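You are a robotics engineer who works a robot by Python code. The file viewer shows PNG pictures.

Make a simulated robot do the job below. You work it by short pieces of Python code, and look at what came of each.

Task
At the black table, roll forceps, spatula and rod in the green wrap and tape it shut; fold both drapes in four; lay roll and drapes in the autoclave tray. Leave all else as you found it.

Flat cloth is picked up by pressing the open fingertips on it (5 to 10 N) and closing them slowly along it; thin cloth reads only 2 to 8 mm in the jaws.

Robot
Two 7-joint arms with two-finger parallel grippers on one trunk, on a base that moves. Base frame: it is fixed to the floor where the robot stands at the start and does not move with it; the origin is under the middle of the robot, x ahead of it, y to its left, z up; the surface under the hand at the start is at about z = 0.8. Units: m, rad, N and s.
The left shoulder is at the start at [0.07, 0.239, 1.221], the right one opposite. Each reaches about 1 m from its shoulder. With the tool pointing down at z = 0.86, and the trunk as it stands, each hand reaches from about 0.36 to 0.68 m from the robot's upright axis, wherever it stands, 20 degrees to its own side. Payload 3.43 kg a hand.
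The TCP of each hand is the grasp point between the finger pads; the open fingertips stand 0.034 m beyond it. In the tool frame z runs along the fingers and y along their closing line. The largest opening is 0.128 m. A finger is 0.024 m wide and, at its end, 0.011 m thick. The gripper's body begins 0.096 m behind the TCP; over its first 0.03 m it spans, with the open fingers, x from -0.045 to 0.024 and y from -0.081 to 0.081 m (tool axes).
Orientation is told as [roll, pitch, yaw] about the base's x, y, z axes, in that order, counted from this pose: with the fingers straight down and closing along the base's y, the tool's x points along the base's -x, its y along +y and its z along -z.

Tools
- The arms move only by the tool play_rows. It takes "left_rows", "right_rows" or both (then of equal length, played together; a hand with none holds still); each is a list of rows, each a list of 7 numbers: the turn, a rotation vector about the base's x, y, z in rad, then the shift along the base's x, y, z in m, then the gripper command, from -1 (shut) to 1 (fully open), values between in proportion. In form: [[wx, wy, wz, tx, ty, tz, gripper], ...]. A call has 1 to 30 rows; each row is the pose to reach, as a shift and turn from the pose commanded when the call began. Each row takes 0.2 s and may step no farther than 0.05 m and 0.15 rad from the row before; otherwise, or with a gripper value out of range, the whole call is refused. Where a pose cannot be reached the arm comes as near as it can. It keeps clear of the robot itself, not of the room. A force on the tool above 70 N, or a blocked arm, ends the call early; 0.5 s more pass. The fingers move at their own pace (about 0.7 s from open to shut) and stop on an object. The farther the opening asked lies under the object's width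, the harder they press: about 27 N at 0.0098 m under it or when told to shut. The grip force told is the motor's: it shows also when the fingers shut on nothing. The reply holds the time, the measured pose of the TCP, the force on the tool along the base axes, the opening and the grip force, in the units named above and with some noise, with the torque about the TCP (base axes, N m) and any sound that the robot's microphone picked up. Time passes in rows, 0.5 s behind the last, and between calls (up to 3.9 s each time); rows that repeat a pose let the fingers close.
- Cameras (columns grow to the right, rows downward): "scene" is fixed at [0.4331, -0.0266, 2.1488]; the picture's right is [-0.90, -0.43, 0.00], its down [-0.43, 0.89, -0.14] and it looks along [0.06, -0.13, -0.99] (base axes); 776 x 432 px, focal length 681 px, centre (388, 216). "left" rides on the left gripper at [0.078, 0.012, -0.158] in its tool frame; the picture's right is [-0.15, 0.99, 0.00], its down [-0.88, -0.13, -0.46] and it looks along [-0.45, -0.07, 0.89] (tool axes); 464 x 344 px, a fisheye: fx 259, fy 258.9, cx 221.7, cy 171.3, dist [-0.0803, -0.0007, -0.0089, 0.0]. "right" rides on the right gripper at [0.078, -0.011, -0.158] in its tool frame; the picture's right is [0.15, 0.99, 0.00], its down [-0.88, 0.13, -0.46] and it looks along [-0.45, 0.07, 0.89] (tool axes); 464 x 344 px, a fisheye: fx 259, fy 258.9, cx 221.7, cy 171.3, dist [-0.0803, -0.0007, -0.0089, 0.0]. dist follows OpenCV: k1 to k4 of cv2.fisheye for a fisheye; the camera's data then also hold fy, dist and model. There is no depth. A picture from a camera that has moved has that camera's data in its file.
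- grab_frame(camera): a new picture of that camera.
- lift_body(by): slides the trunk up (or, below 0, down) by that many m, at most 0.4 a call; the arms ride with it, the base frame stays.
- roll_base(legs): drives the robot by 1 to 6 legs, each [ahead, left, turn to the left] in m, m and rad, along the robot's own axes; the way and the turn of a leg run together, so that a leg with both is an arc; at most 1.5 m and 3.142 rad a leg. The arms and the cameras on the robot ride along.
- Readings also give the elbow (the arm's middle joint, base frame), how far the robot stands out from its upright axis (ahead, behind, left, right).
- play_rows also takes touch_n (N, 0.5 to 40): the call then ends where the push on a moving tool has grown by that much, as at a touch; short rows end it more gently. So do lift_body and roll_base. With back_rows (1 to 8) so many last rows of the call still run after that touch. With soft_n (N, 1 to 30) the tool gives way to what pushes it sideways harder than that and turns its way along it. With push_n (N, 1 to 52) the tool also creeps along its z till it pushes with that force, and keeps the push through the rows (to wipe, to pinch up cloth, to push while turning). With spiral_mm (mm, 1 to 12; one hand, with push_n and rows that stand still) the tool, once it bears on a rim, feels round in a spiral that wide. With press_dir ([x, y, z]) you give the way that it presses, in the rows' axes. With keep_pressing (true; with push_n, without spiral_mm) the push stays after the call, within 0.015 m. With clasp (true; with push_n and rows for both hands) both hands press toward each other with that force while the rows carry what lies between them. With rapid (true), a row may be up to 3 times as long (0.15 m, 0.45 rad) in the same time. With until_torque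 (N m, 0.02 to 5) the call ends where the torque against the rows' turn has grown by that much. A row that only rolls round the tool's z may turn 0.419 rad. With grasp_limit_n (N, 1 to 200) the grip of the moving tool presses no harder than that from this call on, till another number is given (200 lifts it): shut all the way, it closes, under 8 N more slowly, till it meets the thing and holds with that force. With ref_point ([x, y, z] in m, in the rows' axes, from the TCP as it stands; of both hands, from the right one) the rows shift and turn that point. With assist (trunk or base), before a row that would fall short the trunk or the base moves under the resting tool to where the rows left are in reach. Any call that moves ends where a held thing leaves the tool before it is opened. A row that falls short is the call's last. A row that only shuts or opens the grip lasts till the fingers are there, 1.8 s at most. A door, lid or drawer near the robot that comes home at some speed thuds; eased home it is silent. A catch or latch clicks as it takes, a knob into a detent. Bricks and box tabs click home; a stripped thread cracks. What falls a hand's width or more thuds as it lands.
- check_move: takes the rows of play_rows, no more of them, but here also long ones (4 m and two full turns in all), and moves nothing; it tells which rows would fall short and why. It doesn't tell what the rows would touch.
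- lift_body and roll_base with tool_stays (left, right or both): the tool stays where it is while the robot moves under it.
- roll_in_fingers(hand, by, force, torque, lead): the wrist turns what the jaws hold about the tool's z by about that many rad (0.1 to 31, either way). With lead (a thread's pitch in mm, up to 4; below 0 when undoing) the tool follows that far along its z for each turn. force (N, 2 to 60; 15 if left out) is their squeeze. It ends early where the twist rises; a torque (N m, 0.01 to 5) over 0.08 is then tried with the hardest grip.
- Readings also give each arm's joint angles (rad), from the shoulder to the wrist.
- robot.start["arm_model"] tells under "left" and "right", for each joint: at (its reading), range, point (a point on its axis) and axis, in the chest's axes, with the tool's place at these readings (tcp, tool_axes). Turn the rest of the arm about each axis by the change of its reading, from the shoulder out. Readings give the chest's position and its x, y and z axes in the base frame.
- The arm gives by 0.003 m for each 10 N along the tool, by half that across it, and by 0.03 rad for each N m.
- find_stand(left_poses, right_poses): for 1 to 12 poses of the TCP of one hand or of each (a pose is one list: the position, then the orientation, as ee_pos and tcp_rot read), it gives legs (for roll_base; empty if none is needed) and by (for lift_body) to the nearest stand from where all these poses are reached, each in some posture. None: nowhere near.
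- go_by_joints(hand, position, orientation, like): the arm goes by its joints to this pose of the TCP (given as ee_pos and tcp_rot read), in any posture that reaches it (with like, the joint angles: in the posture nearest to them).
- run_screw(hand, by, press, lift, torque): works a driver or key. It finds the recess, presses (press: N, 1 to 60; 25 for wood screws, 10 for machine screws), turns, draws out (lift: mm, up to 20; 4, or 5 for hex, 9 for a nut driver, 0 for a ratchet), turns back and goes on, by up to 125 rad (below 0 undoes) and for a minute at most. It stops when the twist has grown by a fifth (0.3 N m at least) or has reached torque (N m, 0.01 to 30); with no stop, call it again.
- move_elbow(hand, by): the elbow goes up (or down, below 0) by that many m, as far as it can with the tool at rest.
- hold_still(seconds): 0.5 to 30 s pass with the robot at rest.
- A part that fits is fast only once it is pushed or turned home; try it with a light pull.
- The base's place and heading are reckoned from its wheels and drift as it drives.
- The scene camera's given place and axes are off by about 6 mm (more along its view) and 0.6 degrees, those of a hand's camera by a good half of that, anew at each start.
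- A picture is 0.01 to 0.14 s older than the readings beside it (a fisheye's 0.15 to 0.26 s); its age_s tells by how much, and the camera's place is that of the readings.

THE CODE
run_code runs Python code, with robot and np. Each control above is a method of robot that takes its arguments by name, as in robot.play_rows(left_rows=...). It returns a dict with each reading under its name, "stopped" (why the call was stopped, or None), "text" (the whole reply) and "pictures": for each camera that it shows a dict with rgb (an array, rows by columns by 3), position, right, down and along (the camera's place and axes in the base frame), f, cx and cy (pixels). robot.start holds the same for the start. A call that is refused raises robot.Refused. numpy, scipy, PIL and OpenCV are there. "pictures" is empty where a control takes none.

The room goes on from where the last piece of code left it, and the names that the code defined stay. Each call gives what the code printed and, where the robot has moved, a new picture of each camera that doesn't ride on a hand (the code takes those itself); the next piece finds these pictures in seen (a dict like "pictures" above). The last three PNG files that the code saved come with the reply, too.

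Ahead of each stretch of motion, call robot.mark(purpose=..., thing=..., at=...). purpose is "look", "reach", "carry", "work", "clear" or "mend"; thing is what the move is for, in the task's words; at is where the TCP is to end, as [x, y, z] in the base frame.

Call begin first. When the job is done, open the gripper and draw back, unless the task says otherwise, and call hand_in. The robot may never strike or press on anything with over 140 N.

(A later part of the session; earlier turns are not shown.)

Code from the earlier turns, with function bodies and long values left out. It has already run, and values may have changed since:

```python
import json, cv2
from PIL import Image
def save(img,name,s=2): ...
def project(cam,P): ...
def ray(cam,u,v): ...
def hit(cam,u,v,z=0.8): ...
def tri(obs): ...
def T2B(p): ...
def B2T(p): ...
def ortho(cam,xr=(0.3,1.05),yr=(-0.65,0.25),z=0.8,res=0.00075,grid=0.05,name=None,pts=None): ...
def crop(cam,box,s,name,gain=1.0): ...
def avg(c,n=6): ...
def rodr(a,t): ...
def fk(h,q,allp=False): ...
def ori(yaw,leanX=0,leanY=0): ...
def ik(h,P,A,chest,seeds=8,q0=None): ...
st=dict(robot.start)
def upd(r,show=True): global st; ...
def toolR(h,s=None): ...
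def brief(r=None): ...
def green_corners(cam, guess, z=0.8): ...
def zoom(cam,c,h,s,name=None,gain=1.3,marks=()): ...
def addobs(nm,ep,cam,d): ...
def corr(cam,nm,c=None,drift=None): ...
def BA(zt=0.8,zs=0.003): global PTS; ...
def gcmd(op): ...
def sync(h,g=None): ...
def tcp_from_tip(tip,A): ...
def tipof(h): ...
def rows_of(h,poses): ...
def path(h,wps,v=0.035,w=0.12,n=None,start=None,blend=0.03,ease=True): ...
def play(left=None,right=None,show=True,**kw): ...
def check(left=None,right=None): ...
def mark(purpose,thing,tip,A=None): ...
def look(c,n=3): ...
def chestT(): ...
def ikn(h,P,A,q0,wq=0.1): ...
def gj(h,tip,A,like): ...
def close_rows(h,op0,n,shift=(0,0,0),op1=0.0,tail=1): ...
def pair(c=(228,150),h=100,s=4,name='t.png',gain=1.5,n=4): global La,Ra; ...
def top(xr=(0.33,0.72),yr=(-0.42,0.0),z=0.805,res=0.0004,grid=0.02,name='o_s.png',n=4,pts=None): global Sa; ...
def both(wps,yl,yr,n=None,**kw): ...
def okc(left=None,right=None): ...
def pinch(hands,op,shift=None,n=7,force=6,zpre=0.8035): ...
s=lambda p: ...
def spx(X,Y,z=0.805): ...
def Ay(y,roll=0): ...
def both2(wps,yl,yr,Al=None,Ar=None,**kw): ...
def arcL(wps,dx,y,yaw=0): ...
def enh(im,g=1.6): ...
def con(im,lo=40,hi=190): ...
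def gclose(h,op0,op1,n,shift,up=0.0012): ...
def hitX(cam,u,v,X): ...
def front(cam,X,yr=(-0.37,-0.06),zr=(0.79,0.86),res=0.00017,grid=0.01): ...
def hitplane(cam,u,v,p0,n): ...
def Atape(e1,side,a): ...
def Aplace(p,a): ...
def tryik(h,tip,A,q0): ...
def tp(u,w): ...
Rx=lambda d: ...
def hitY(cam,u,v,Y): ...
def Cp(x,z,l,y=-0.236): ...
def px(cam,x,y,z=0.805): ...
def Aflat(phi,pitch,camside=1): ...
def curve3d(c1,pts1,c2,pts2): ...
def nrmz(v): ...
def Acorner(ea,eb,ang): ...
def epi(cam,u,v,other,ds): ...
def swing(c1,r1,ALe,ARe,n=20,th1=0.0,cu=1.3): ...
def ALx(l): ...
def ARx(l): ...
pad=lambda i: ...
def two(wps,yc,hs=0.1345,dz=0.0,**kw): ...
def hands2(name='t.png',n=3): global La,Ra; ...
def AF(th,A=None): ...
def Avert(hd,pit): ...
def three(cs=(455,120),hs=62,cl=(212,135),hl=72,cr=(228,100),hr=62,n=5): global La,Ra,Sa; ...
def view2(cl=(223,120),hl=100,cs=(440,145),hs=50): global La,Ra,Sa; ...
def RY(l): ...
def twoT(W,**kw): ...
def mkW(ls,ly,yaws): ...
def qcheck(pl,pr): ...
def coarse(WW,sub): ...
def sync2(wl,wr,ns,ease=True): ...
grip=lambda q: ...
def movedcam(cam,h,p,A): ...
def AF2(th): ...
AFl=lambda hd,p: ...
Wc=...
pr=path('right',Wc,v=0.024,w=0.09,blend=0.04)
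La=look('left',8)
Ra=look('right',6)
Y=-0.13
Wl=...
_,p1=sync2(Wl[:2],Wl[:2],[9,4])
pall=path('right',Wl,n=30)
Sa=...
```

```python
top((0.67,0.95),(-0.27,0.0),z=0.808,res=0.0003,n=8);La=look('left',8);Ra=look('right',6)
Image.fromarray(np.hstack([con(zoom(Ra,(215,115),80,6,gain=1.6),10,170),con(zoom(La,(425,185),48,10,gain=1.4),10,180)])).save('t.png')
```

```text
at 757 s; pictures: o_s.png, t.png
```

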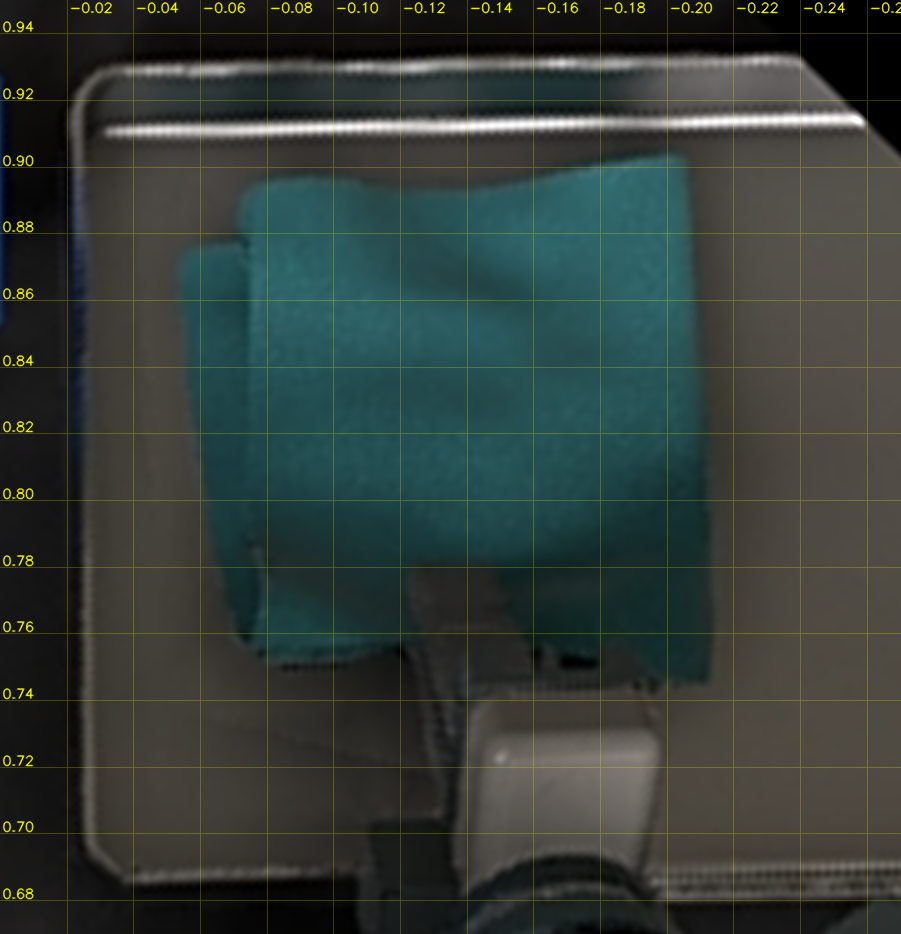

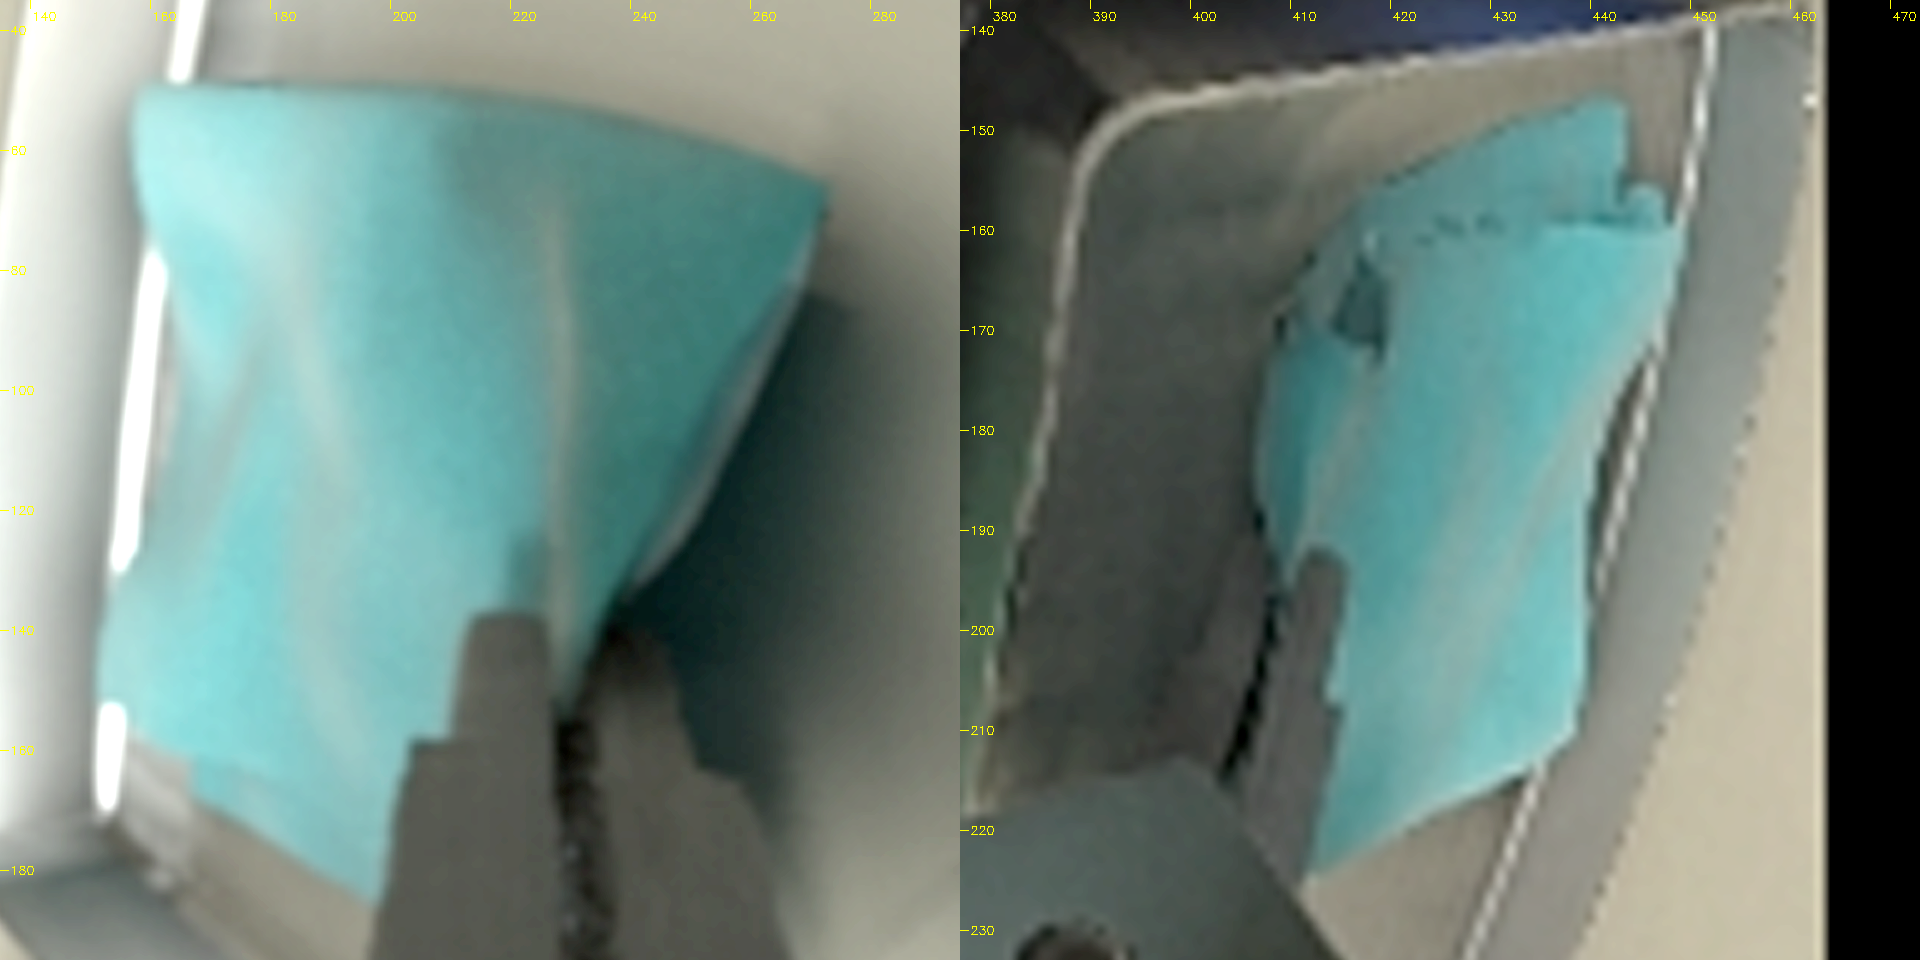

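```python
brief()
print(tipof('right'), tipof('left'))
top((0.3,1.0),(-0.68,0.25),z=0.81)
hands2()
```

```text
L T [0.4604 0.0411 0.9635] z [-0. -0. -1.] x [ 0.  1. -0.] F [ 0.2 -0.2  0.2] op 0.0312 g 0.0 q [ 1.93  0.78 -2.15  2.11  1.64 -1.17 -0.34] elb [0.32 0.32 1.33]
R T [ 0.7429 -0.1308  0.8529] z [ 0.72  0.02 -0.7 ] x [ 0.04 -1.    0.01] F [ 0.2 -0.2 -0.9] op 0.0034 g 26.7 q [ 0.81 -0.09 -0.83  1.23 -0.05 -1.28 -0.75] elb [ 0.34 -0.38  0.96]
t 757.2 chest [-0.049 -0.201  1.234]
[ 0.76734081 -0.13006689  0.82923733] [0.46042687 0.04088095 0.92950042]
at 757 s; pictures: t.png
```

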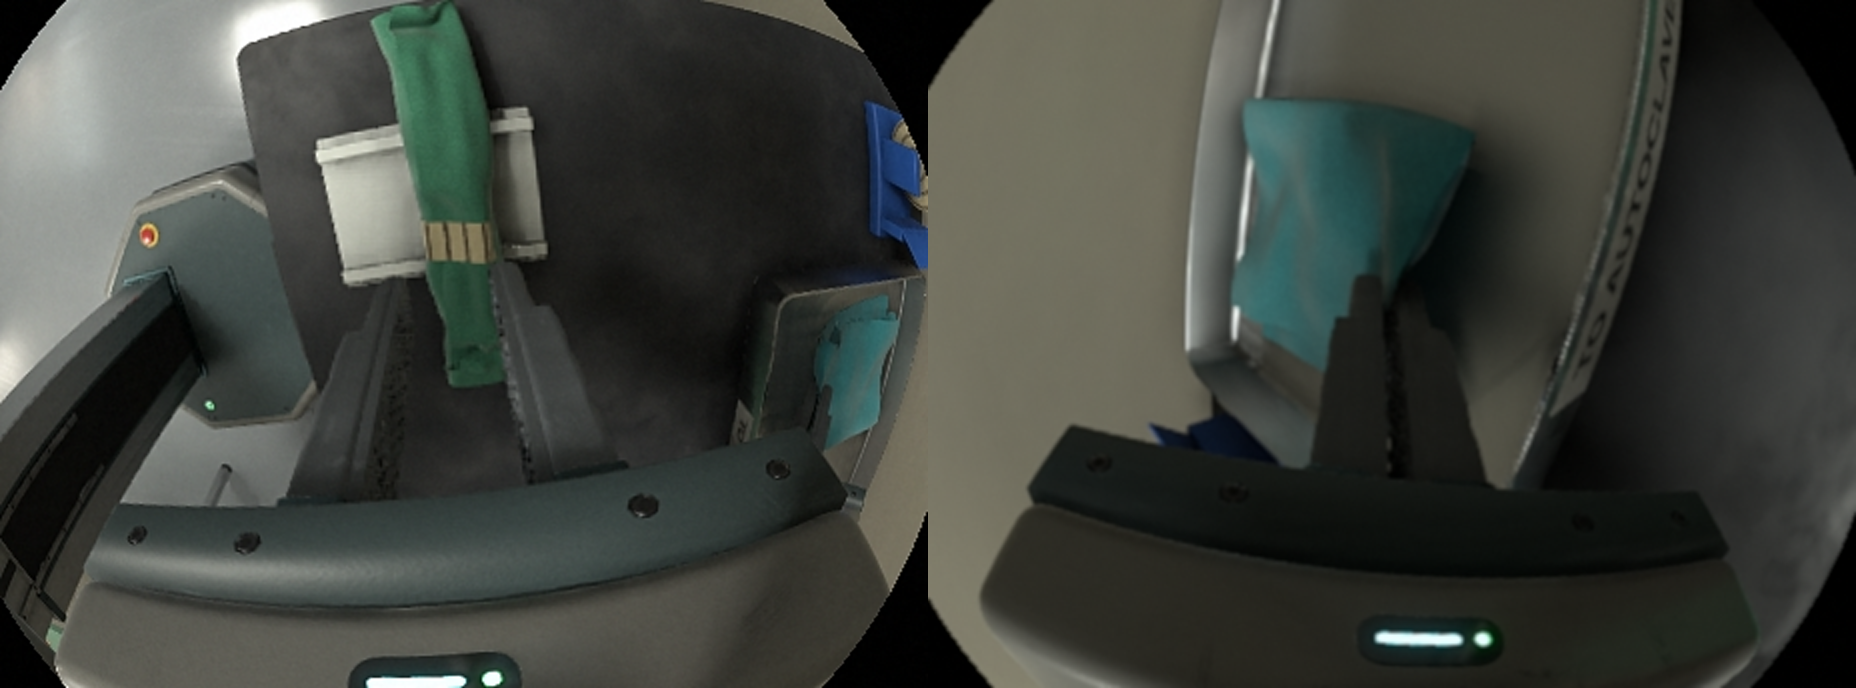

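```python
top((0.33,1.0),(-0.66,0.22),z=0.81,res=0.0006)
```

```text
at 757 s; pictures: o_s.png
```

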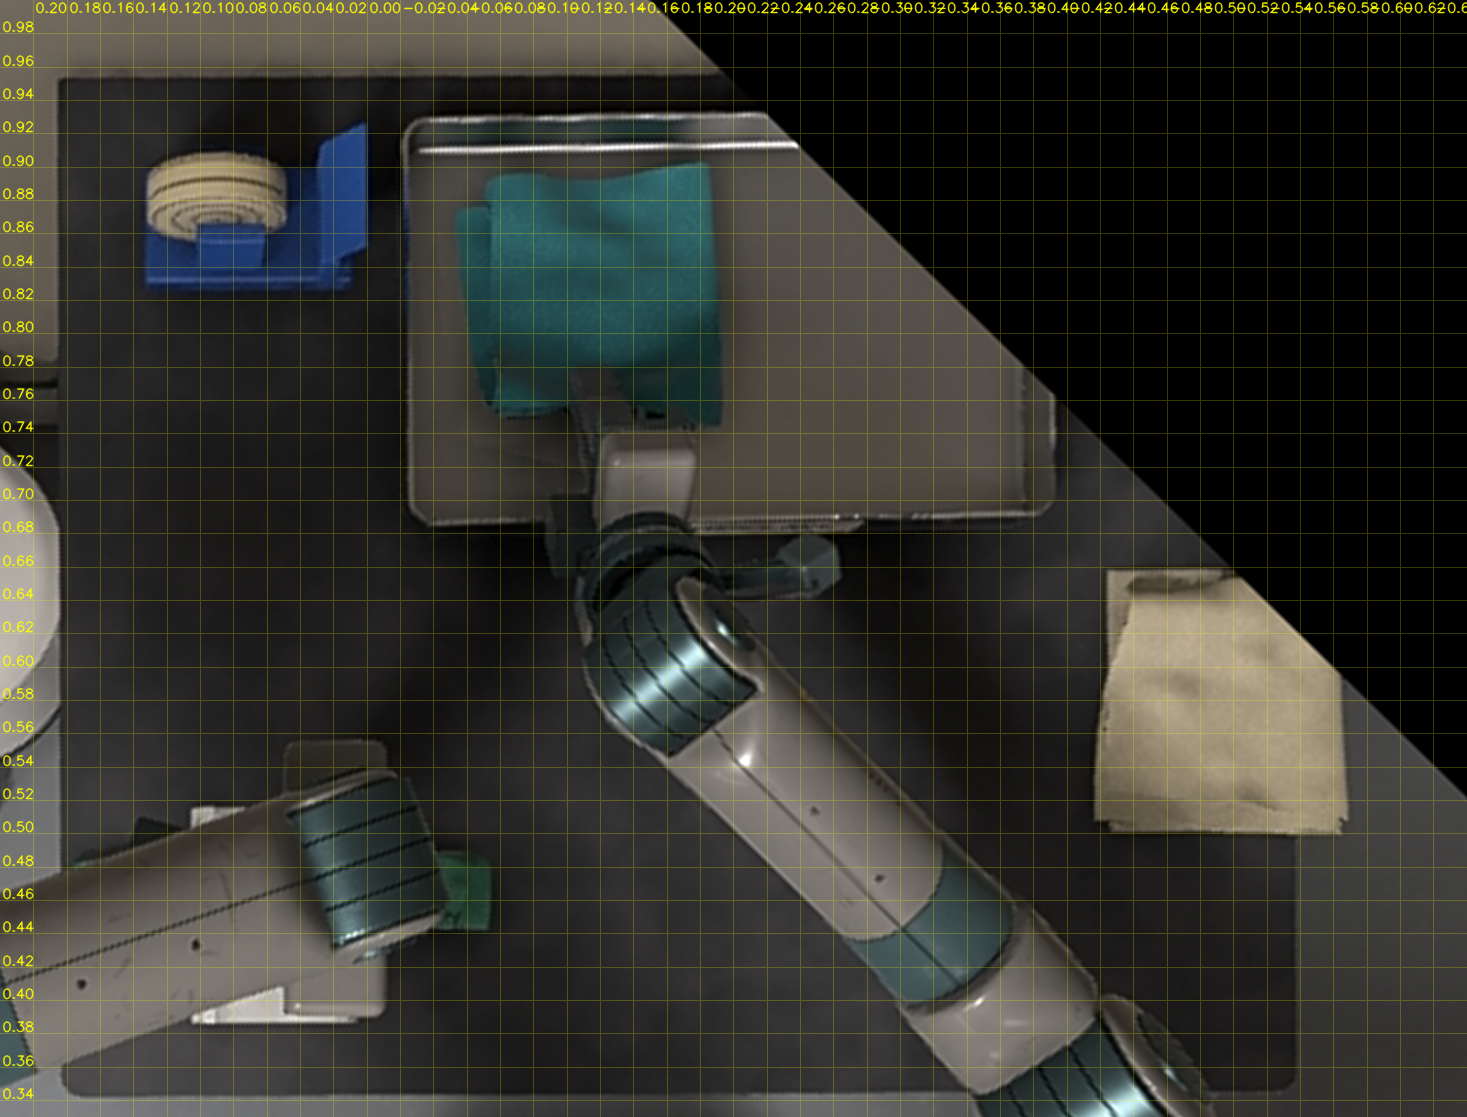

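```python
A=AFl(2,44)
mark('clear','teal drape',(0.70,-0.135,0.915),A)
p1=path('right',[((0.772,-0.13,0.8235),A,None)],n=3,ease=False,blend=0)
s=dict(p=p1[-1][0],A=A,g=gcmd(0.018))
p2=[(p1[-1][0],A,gcmd(0.018))]*3
p3=path('right',[((0.748,-0.13,0.832),A,None),((0.728,-0.131,0.862),A,None),((0.70,-0.135,0.915),A,None)],v=0.012,start=s,blend=0.01)
pr=p1+p2+p3
print(len(pr),okc(right=pr))
r=play(right=pr)
top((0.6,1.0),(-0.45,0.05),z=0.81,res=0.0004); hands2()
```

```text
check: every row is in reach
19 True
L T [0.4604 0.0411 0.9635] z [-0. -0. -1.] x [ 0.  1. -0.] F [ 0.5 -0.2  0.2] op 0.0312 g 0.1 q [ 1.93  0.78 -2.15  2.1   1.64 -1.17 -0.34] elb [0.32 0.32 1.33]
R T [ 0.6758 -0.1354  0.9385] z [ 0.72  0.02 -0.7 ] x [ 0.04 -1.    0.01] F [-0.2  0.3 -1.1] op 0.0175 g 0.1 q [ 0.79 -0.05 -0.82  1.6  -0.04 -1.62 -0.78] elb [ 0.34 -0.39  0.95]
t 761.8 chest [-0.049 -0.201  1.234]
at 762 s; pictures: scene, o_s.png, t.png
```

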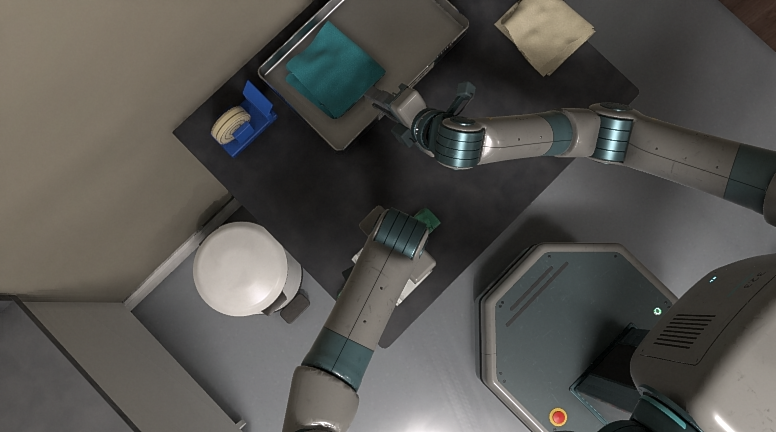

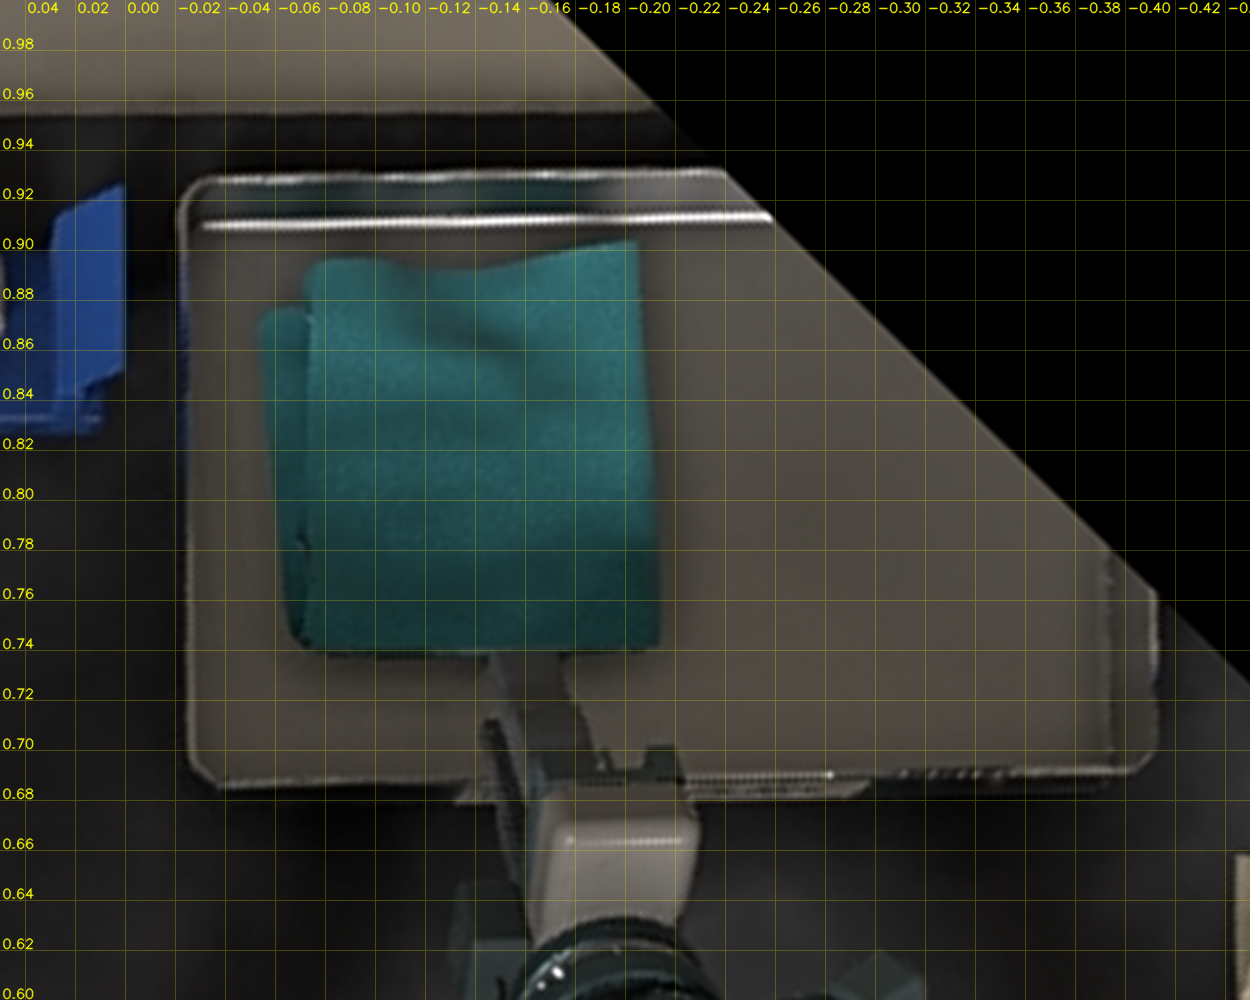

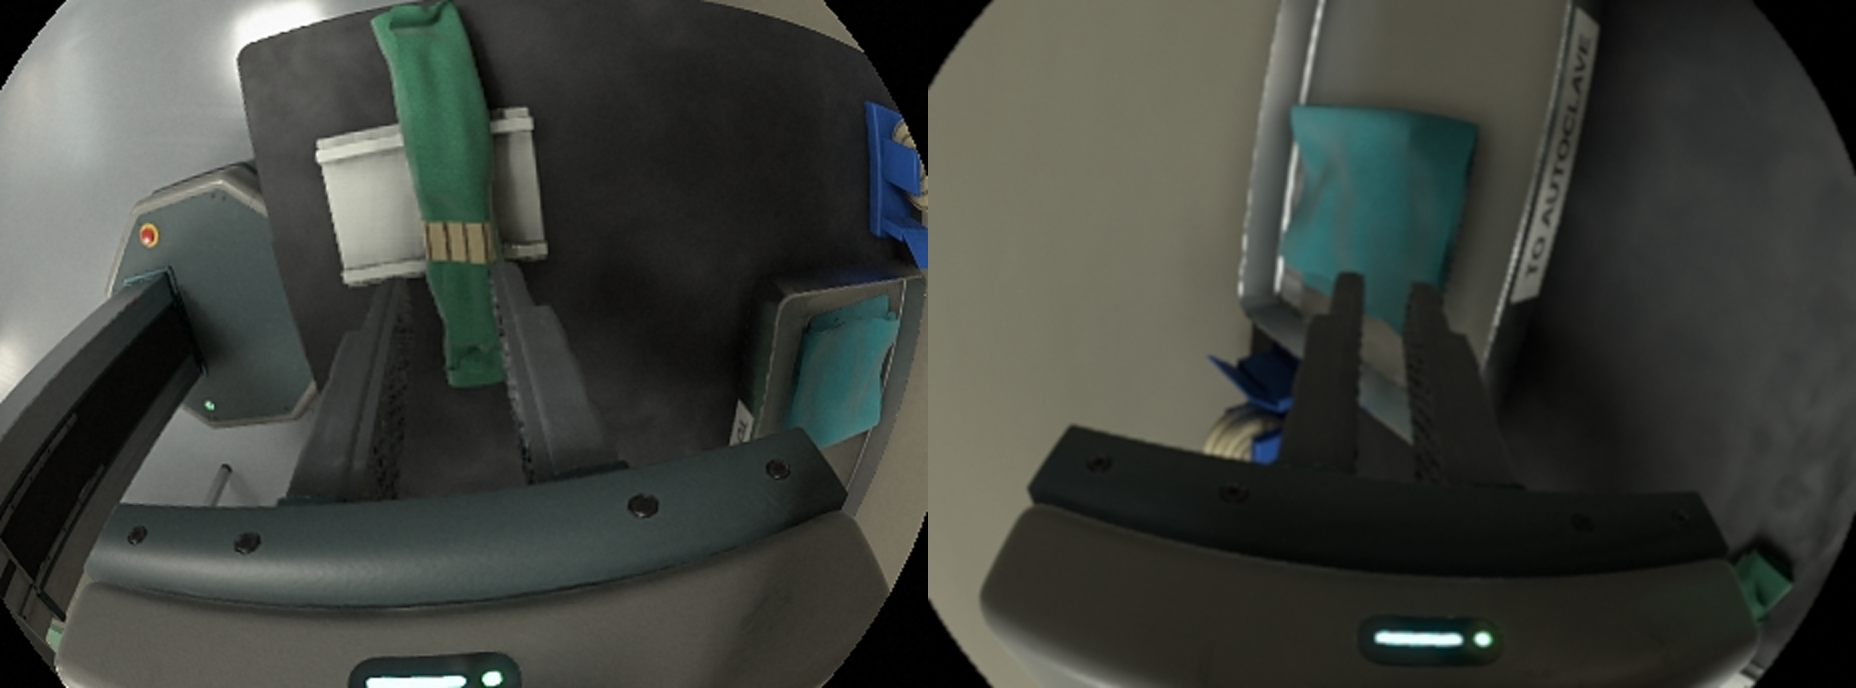

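```python
from PIL import Image
La=look('left',8);Ra=look('right',8);Sa=look('scene',8)
def crop(c,box,s,g=1.0):
    im=np.clip(np.asarray(c['rgb'],float)[box[1]:box[3],box[0]:box[2]]*g,0,255).astype(np.uint8)
    return cv2.resize(im,None,fx=s,fy=s,interpolation=cv2.INTER_CUBIC)
a=crop(La,(384,134,464,234),8,1.5);b=crop(Ra,(165,40,285,190),800/150,1.6)
b=b[:800];a=a[:800]
Image.fromarray(np.hstack([a,b[:a.shape[0]]])).save('z.png')
c=crop(Sa,(270,10,400,130),8,1.7);Image.fromarray(c).save('z2.png')
```

```text
at 762 s; pictures: z.png, z2.png
```

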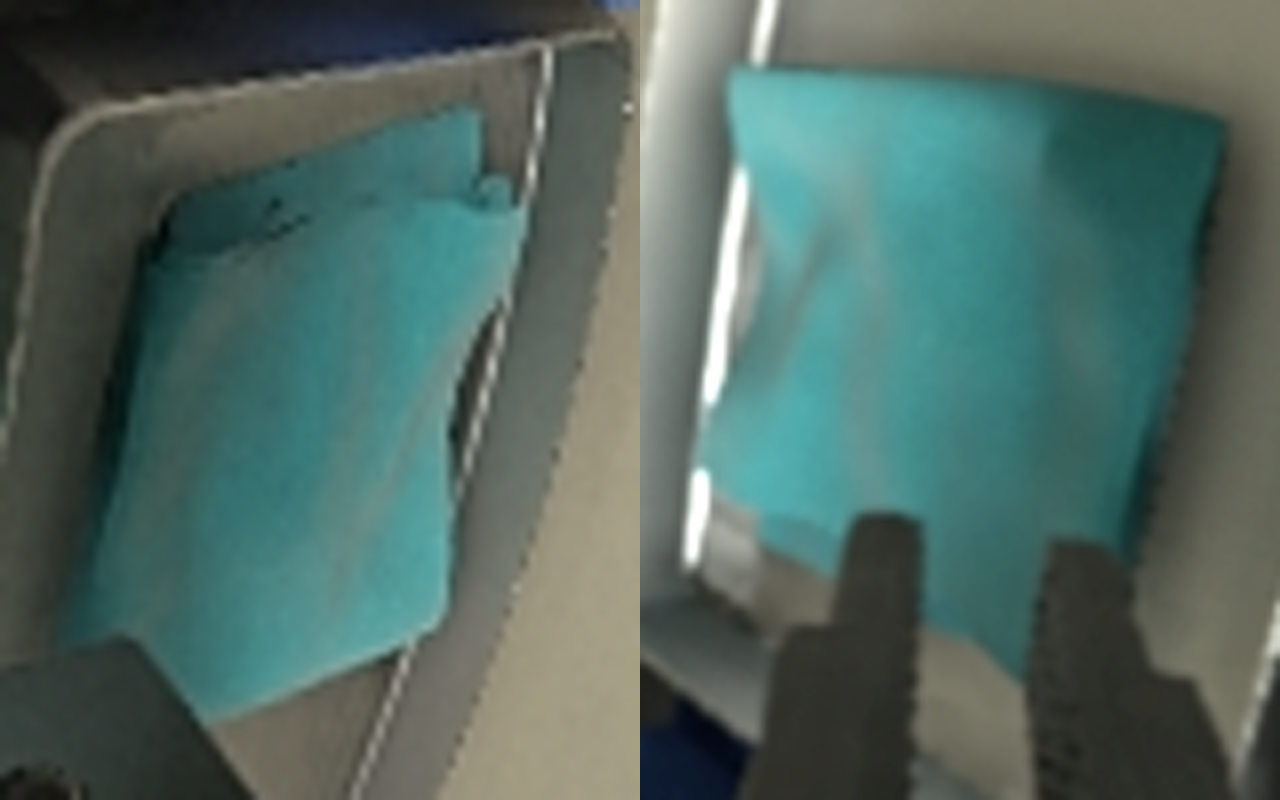

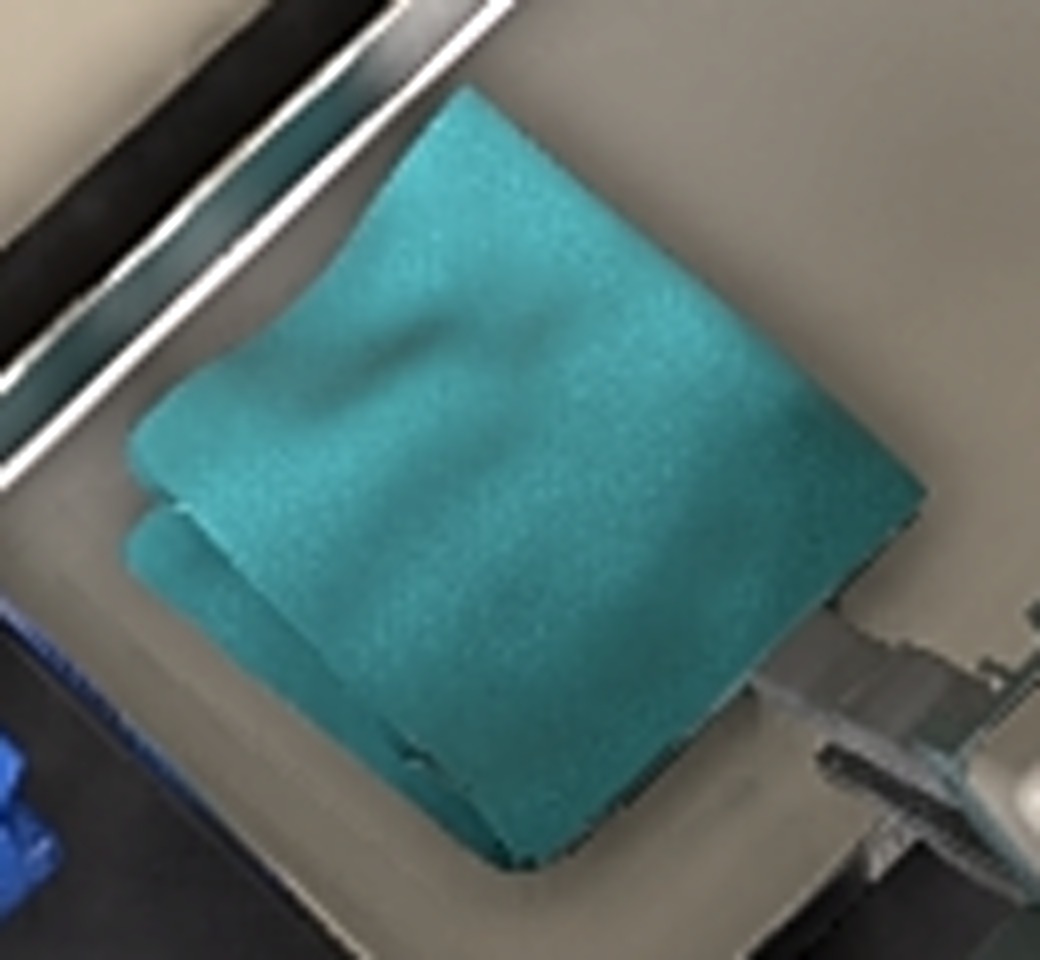

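```python
g55=gcmd(0.055)
for hd in (72,75,78):
    wp=[((0.68,-0.25,0.935),AFl(10,20),gcmd(0.03)),((0.63,-0.45,0.93),AFl(35,12),gcmd(0.045)),((0.57,-0.62,0.90),AFl(62,10),g55),((0.56,-0.645,0.84),AFl(hd,10),g55),((0.565,-0.625,0.807),AFl(hd,10),g55)]
    pr=path('right',wp,v=0.032,w=0.10)
    print(hd,len(pr),qcheck(None,pr))
    q=st['right_joints'] if 'right_joints' in st else None
print([k for k in st.keys()])
top((0.45,0.72),(-0.66,-0.38),z=0.805,res=0.0003,grid=0.01)
```

```text
72 25 every row is in reach
75 26 every row is in reach
78 26 every row is in reach
['stopped', 'text', 'clock', 'left_ee_pos', 'left_tcp_rot', 'left_contact_force', 'left_wrist_torque', 'left_opening', 'left_gripper_force', 'left_joint angles', 'left_elbow', 'right_ee_pos', 'right_tcp_rot', 'right_contact_force', 'right_wrist_torque', 'right_opening', 'right_gripper_force', 'right_joint angles', 'right_elbow', 'trunk travel left (down, up)', 'robot x, y, heading', 'stands out', 'chest position', 'chest axes', 'pictures', 'arm_model', 'left_mean force', 'right_mean force', "left joints allow a turn about the tool's z of", 'stopped in row 8 (left hand)', "right joints allow a turn about the tool's z of", 'stopped in row 6 (left hand)', 'stopped in row 7 (right hand)', 'stopped in row 7 (left hand)', 'stopped in row 6 (right hand)', 'right hand out of reach, approached as far as the arm can', 'stopped in row 8 (right hand)', 'stopped in row 5 (right hand)']
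at 762 s; pictures: scene, o_s.png
```

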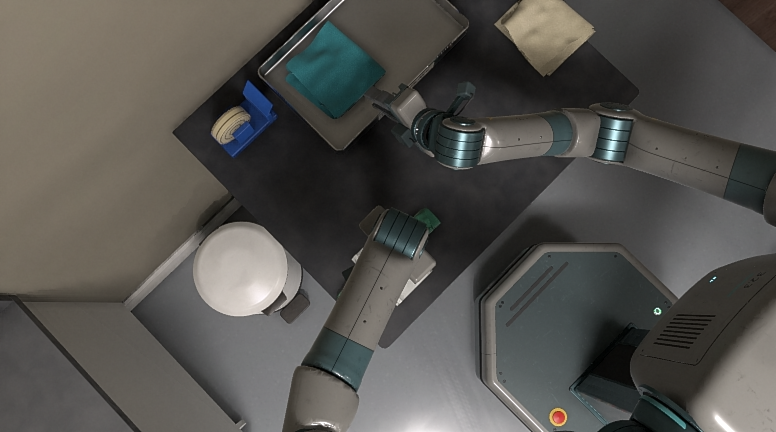

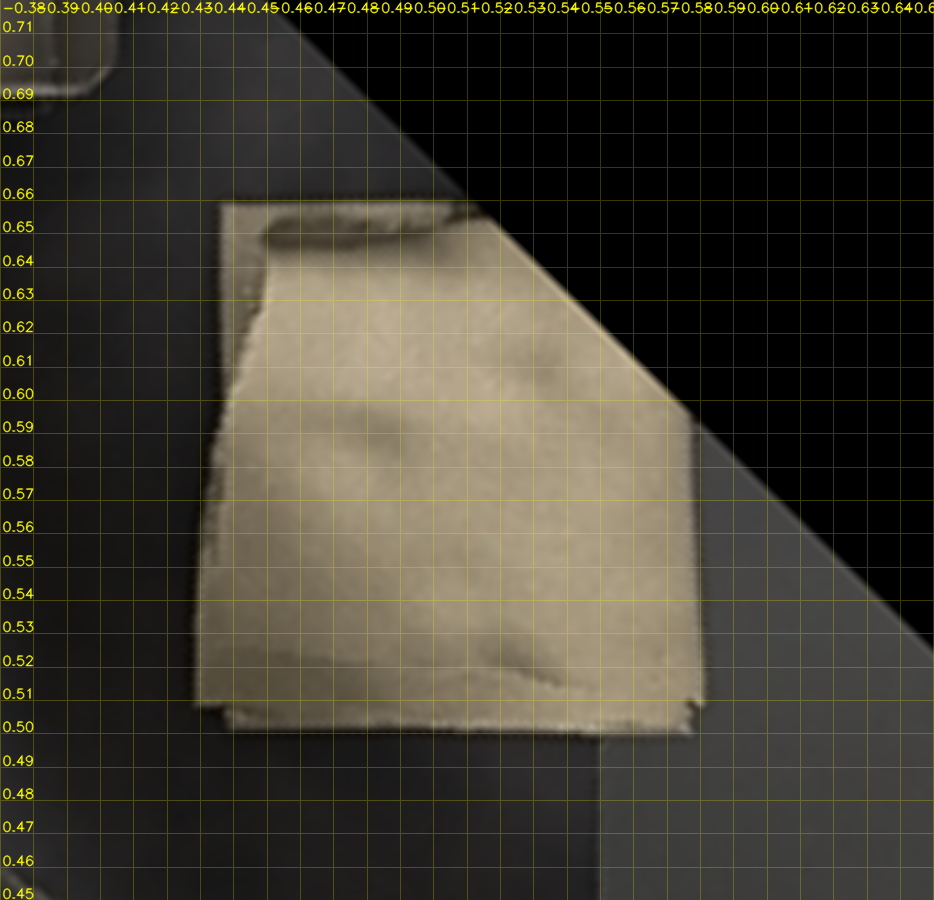

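```python
hd=78
Ag=AFl(hd,10)
wp=[((0.68,-0.25,0.935),AFl(10,20),gcmd(0.03)),((0.63,-0.45,0.93),AFl(35,12),gcmd(0.045)),((0.575,-0.62,0.90),AFl(64,10),g55),((0.563,-0.645,0.84),Ag,g55),((0.567,-0.622,0.807),Ag,g55)]
pr=path('right',wp,v=0.030,w=0.095)
print(len(pr),qcheck(None,pr))
s=dict(p=pr[-1][0],A=Ag,g=g55)
p2=path('right',[((0.578,-0.5685,0.806),Ag,None)],n=2,start=s)
print(qcheck(None,pr+p2+p2))
mark('reach','beige drape',(0.578,-0.5685,0.806),Ag)
r=play(right=pr)
hands2()
```

```text
27 every row is in reach
every row is in reach
L T [0.4603 0.0393 0.964 ] z [-0. -0. -1.] x [ 0.  1. -0.] F [ 0.1 -0.4  0. ] op 0.0312 g 0.0 q [ 1.93  0.78 -2.15  2.1   1.63 -1.16 -0.34] elb [0.32 0.32 1.33]
R T [ 0.5603 -0.6541  0.8122] z [ 0.21  0.96 -0.17] x [ 0.98 -0.21  0.01] F [ 0.5 -0.3 -0.9] op 0.0555 g 0.0 q [ 0.86  0.83 -1.37  0.48 -0.17  1.65 -0.61] elb [ 0.26 -0.73  1.03]
t 768.2 chest [-0.049 -0.203  1.234]
at 768 s; pictures: scene, t.png
```

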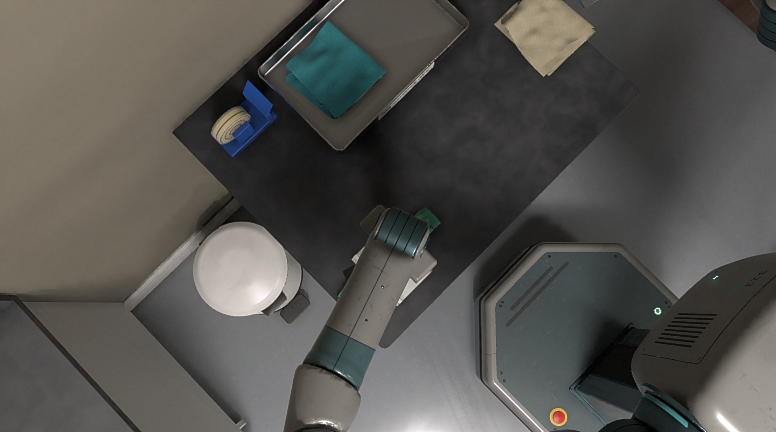

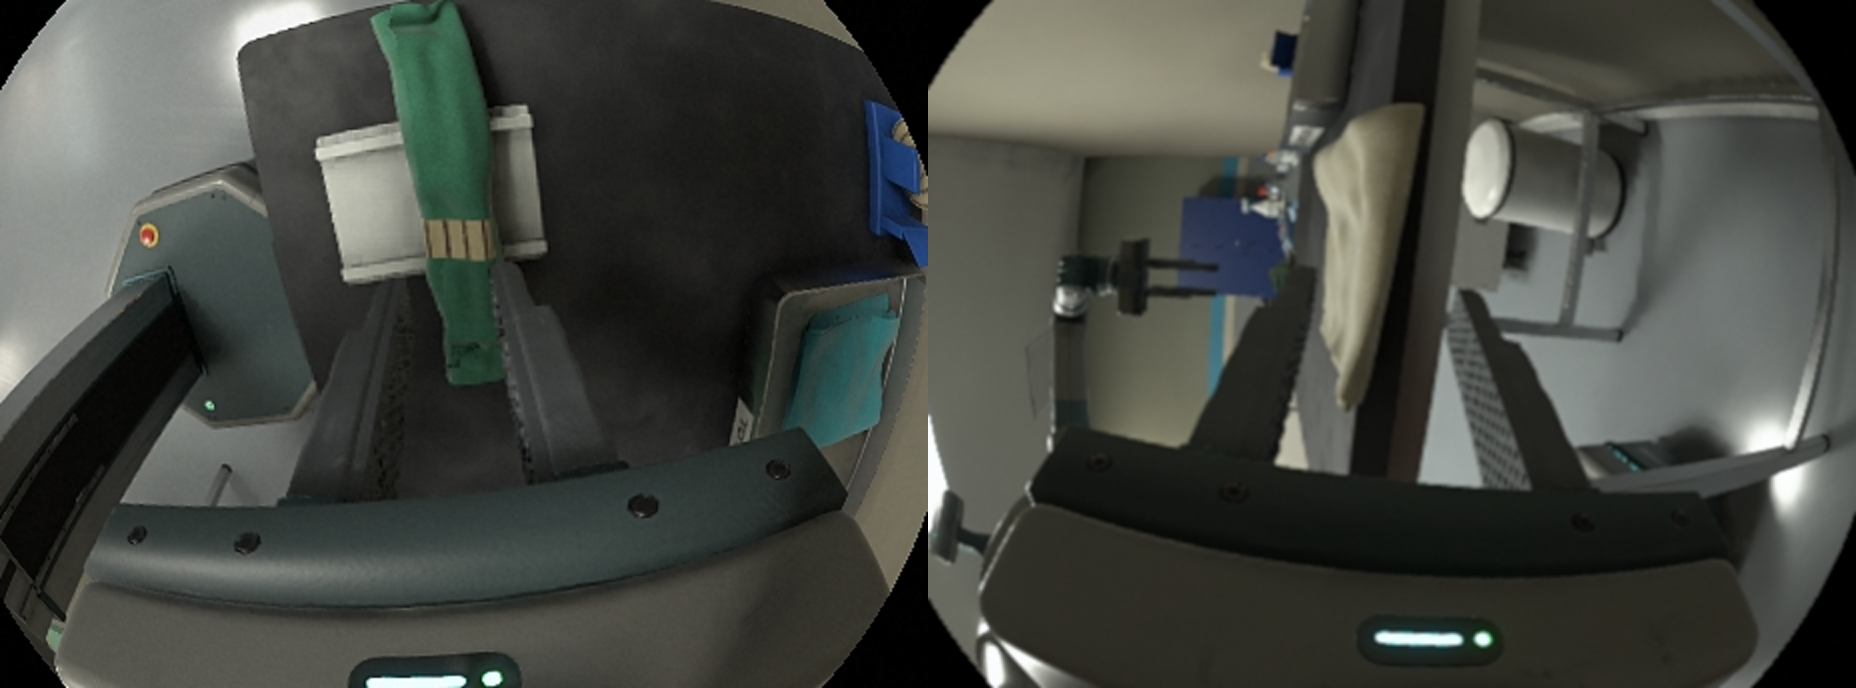

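```python
pts=[(0.578,-0.5625,0.8005),(0.578,-0.586,0.8005),(0.578,-0.586,0.81),(0.578,-0.57,0.82),(0.658,-0.5625,0.8005),(0.50,-0.5625,0.8005),(0.50,-0.586,0.805),(0.658,-0.586,0.80)]
m=[project(Ra,T2B(np.array(p))) for p in pts];print(np.round(m,1))
_=zoom(Ra,(225,130),90,6,'z.png',marks=[np.ravel(x) for x in m])
```

```text
[[220.9 129.5]
 [225.8 132.5]
 [215.9 131.6]
 [203.1 128.7]
 [229.9  54.6]
 [212.7 200.3]
 [212.3 208.9]
 [236.2  50.9]]
at 768 s; pictures: z.png
```

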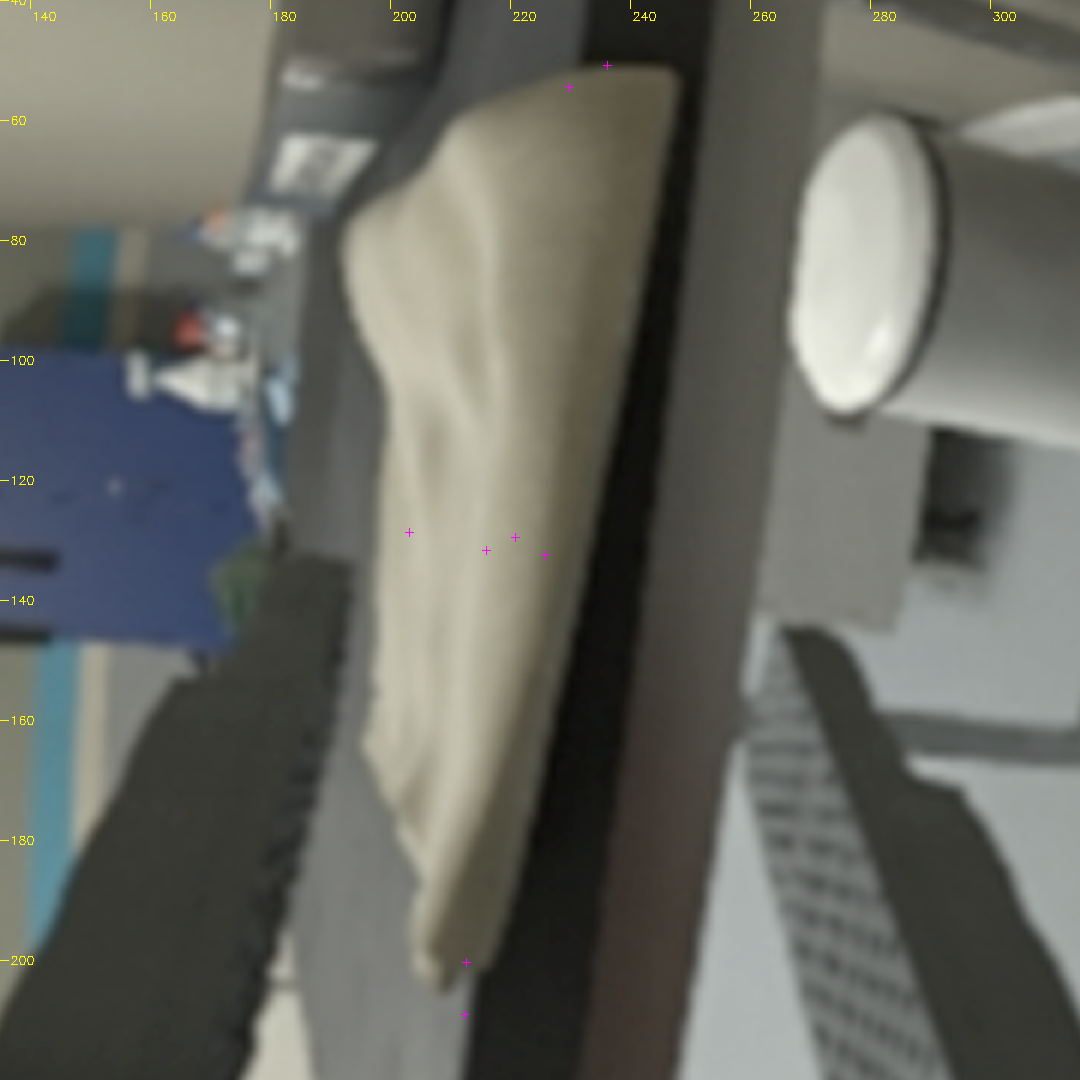

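```python
p1=path('right',[((0.578,-0.5685,0.805),Ag,None)],v=0.012)
p2=[(p1[-1][0],Ag,-1.0)]*3
r=play(right=p1,show=False,touch_n=8);print(r['stopped'],tipof('right'))
if not r['stopped']:
    r=play(right=p2)
hands2()
```

```text
None [ 0.57784089 -0.56831429  0.8044868 ]
L T [0.4604 0.0394 0.9639] z [-0. -0. -1.] x [ 0.  1. -0.] F [ 0.4 -0.6  0.4] op 0.0312 g 0.1 q [ 1.93  0.78 -2.15  2.1   1.63 -1.16 -0.34] elb [0.32 0.32 1.33]
R T [ 0.5709 -0.6008  0.8104] z [ 0.21  0.96 -0.17] x [ 0.98 -0.21  0.  ] F [ 0.9 -0.3 -0.9] op 0.0049 g 26.8 q [ 0.86  0.88 -1.4   0.74 -0.13  1.44 -0.59] elb [ 0.25 -0.75  1.04]
t 772.6 chest [-0.049 -0.203  1.234]
at 773 s; pictures: scene, t.png
```

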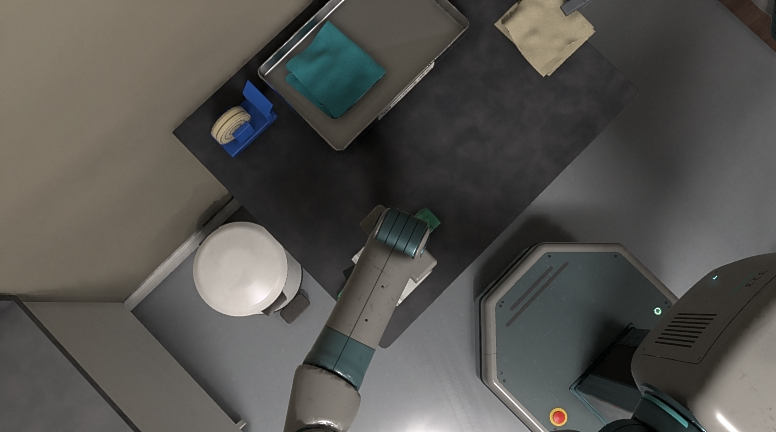

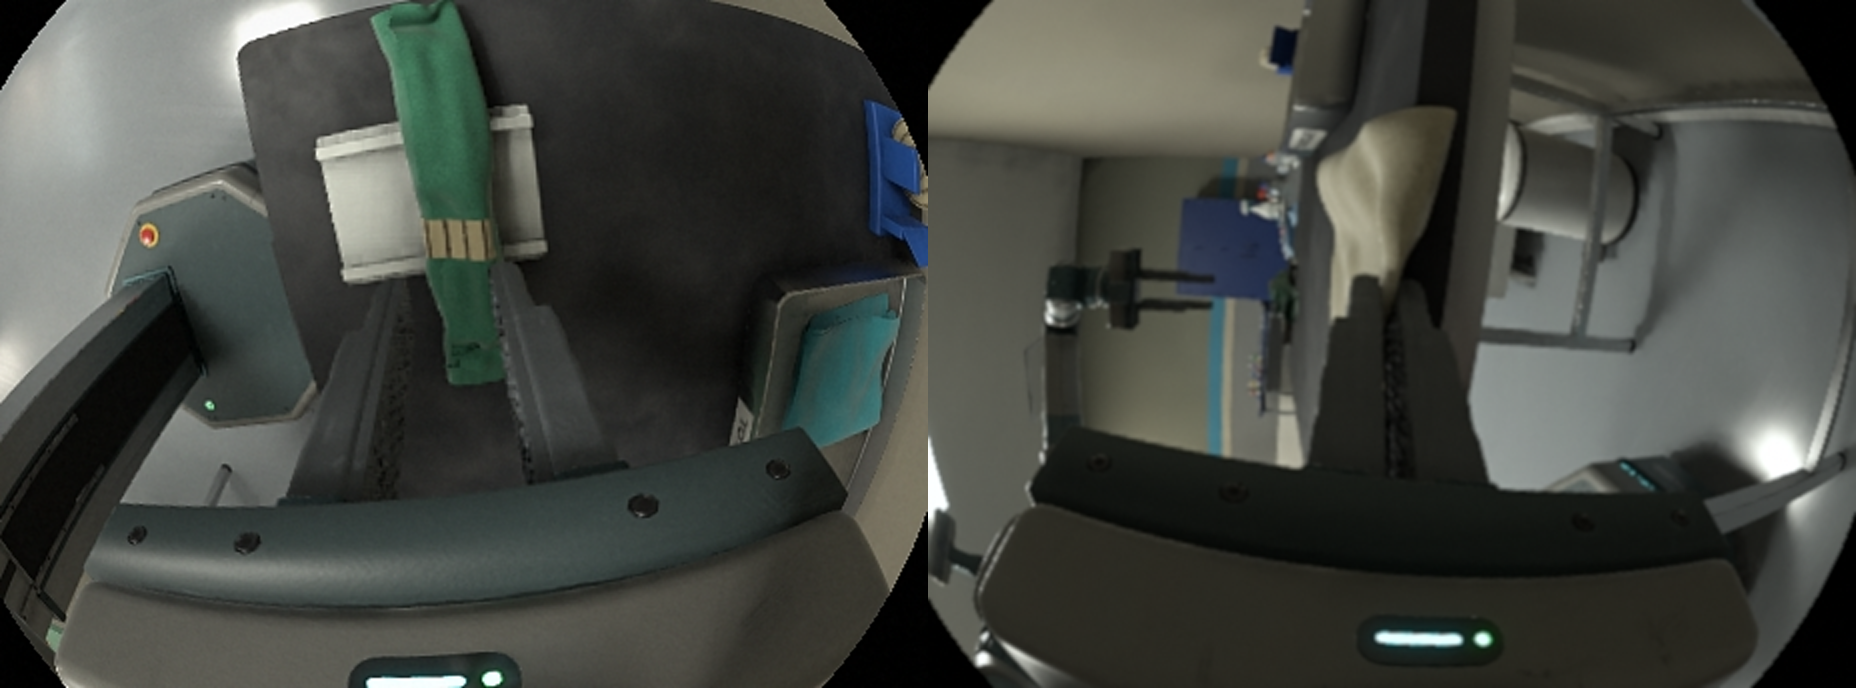

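```python
wp=[((0.58,-0.567,0.89),AFl(76,11),None),((0.61,-0.54,0.985),AFl(62,12),None),((0.71,-0.42,1.015),AFl(25,12),None),((0.81,-0.305,1.01),AFl(-12,13),None)]
pr=path('right',wp,v=0.022,w=0.07)
print(len(pr),qcheck(None,pr))
s=dict(p=pr[-1][0],A=pr[-1][1],g=-1.0)
p2=path('right',[((0.89,-0.297,0.975),AFl(-12,14),None),((0.90,-0.297,0.935),AFl(-12,12),None),((0.86,-0.297,0.902),AFl(-12,20),None),((0.81,-0.297,0.862),AFl(-12,32),None),((0.772,-0.297,0.824),AFl(-12,44),None)],start=s,v=0.03)
print(len(p2),qcheck(None,pr+p2))
```

```text
34 every row is in reach
13 every row is in reach
at 773 s; pictures: scene
```

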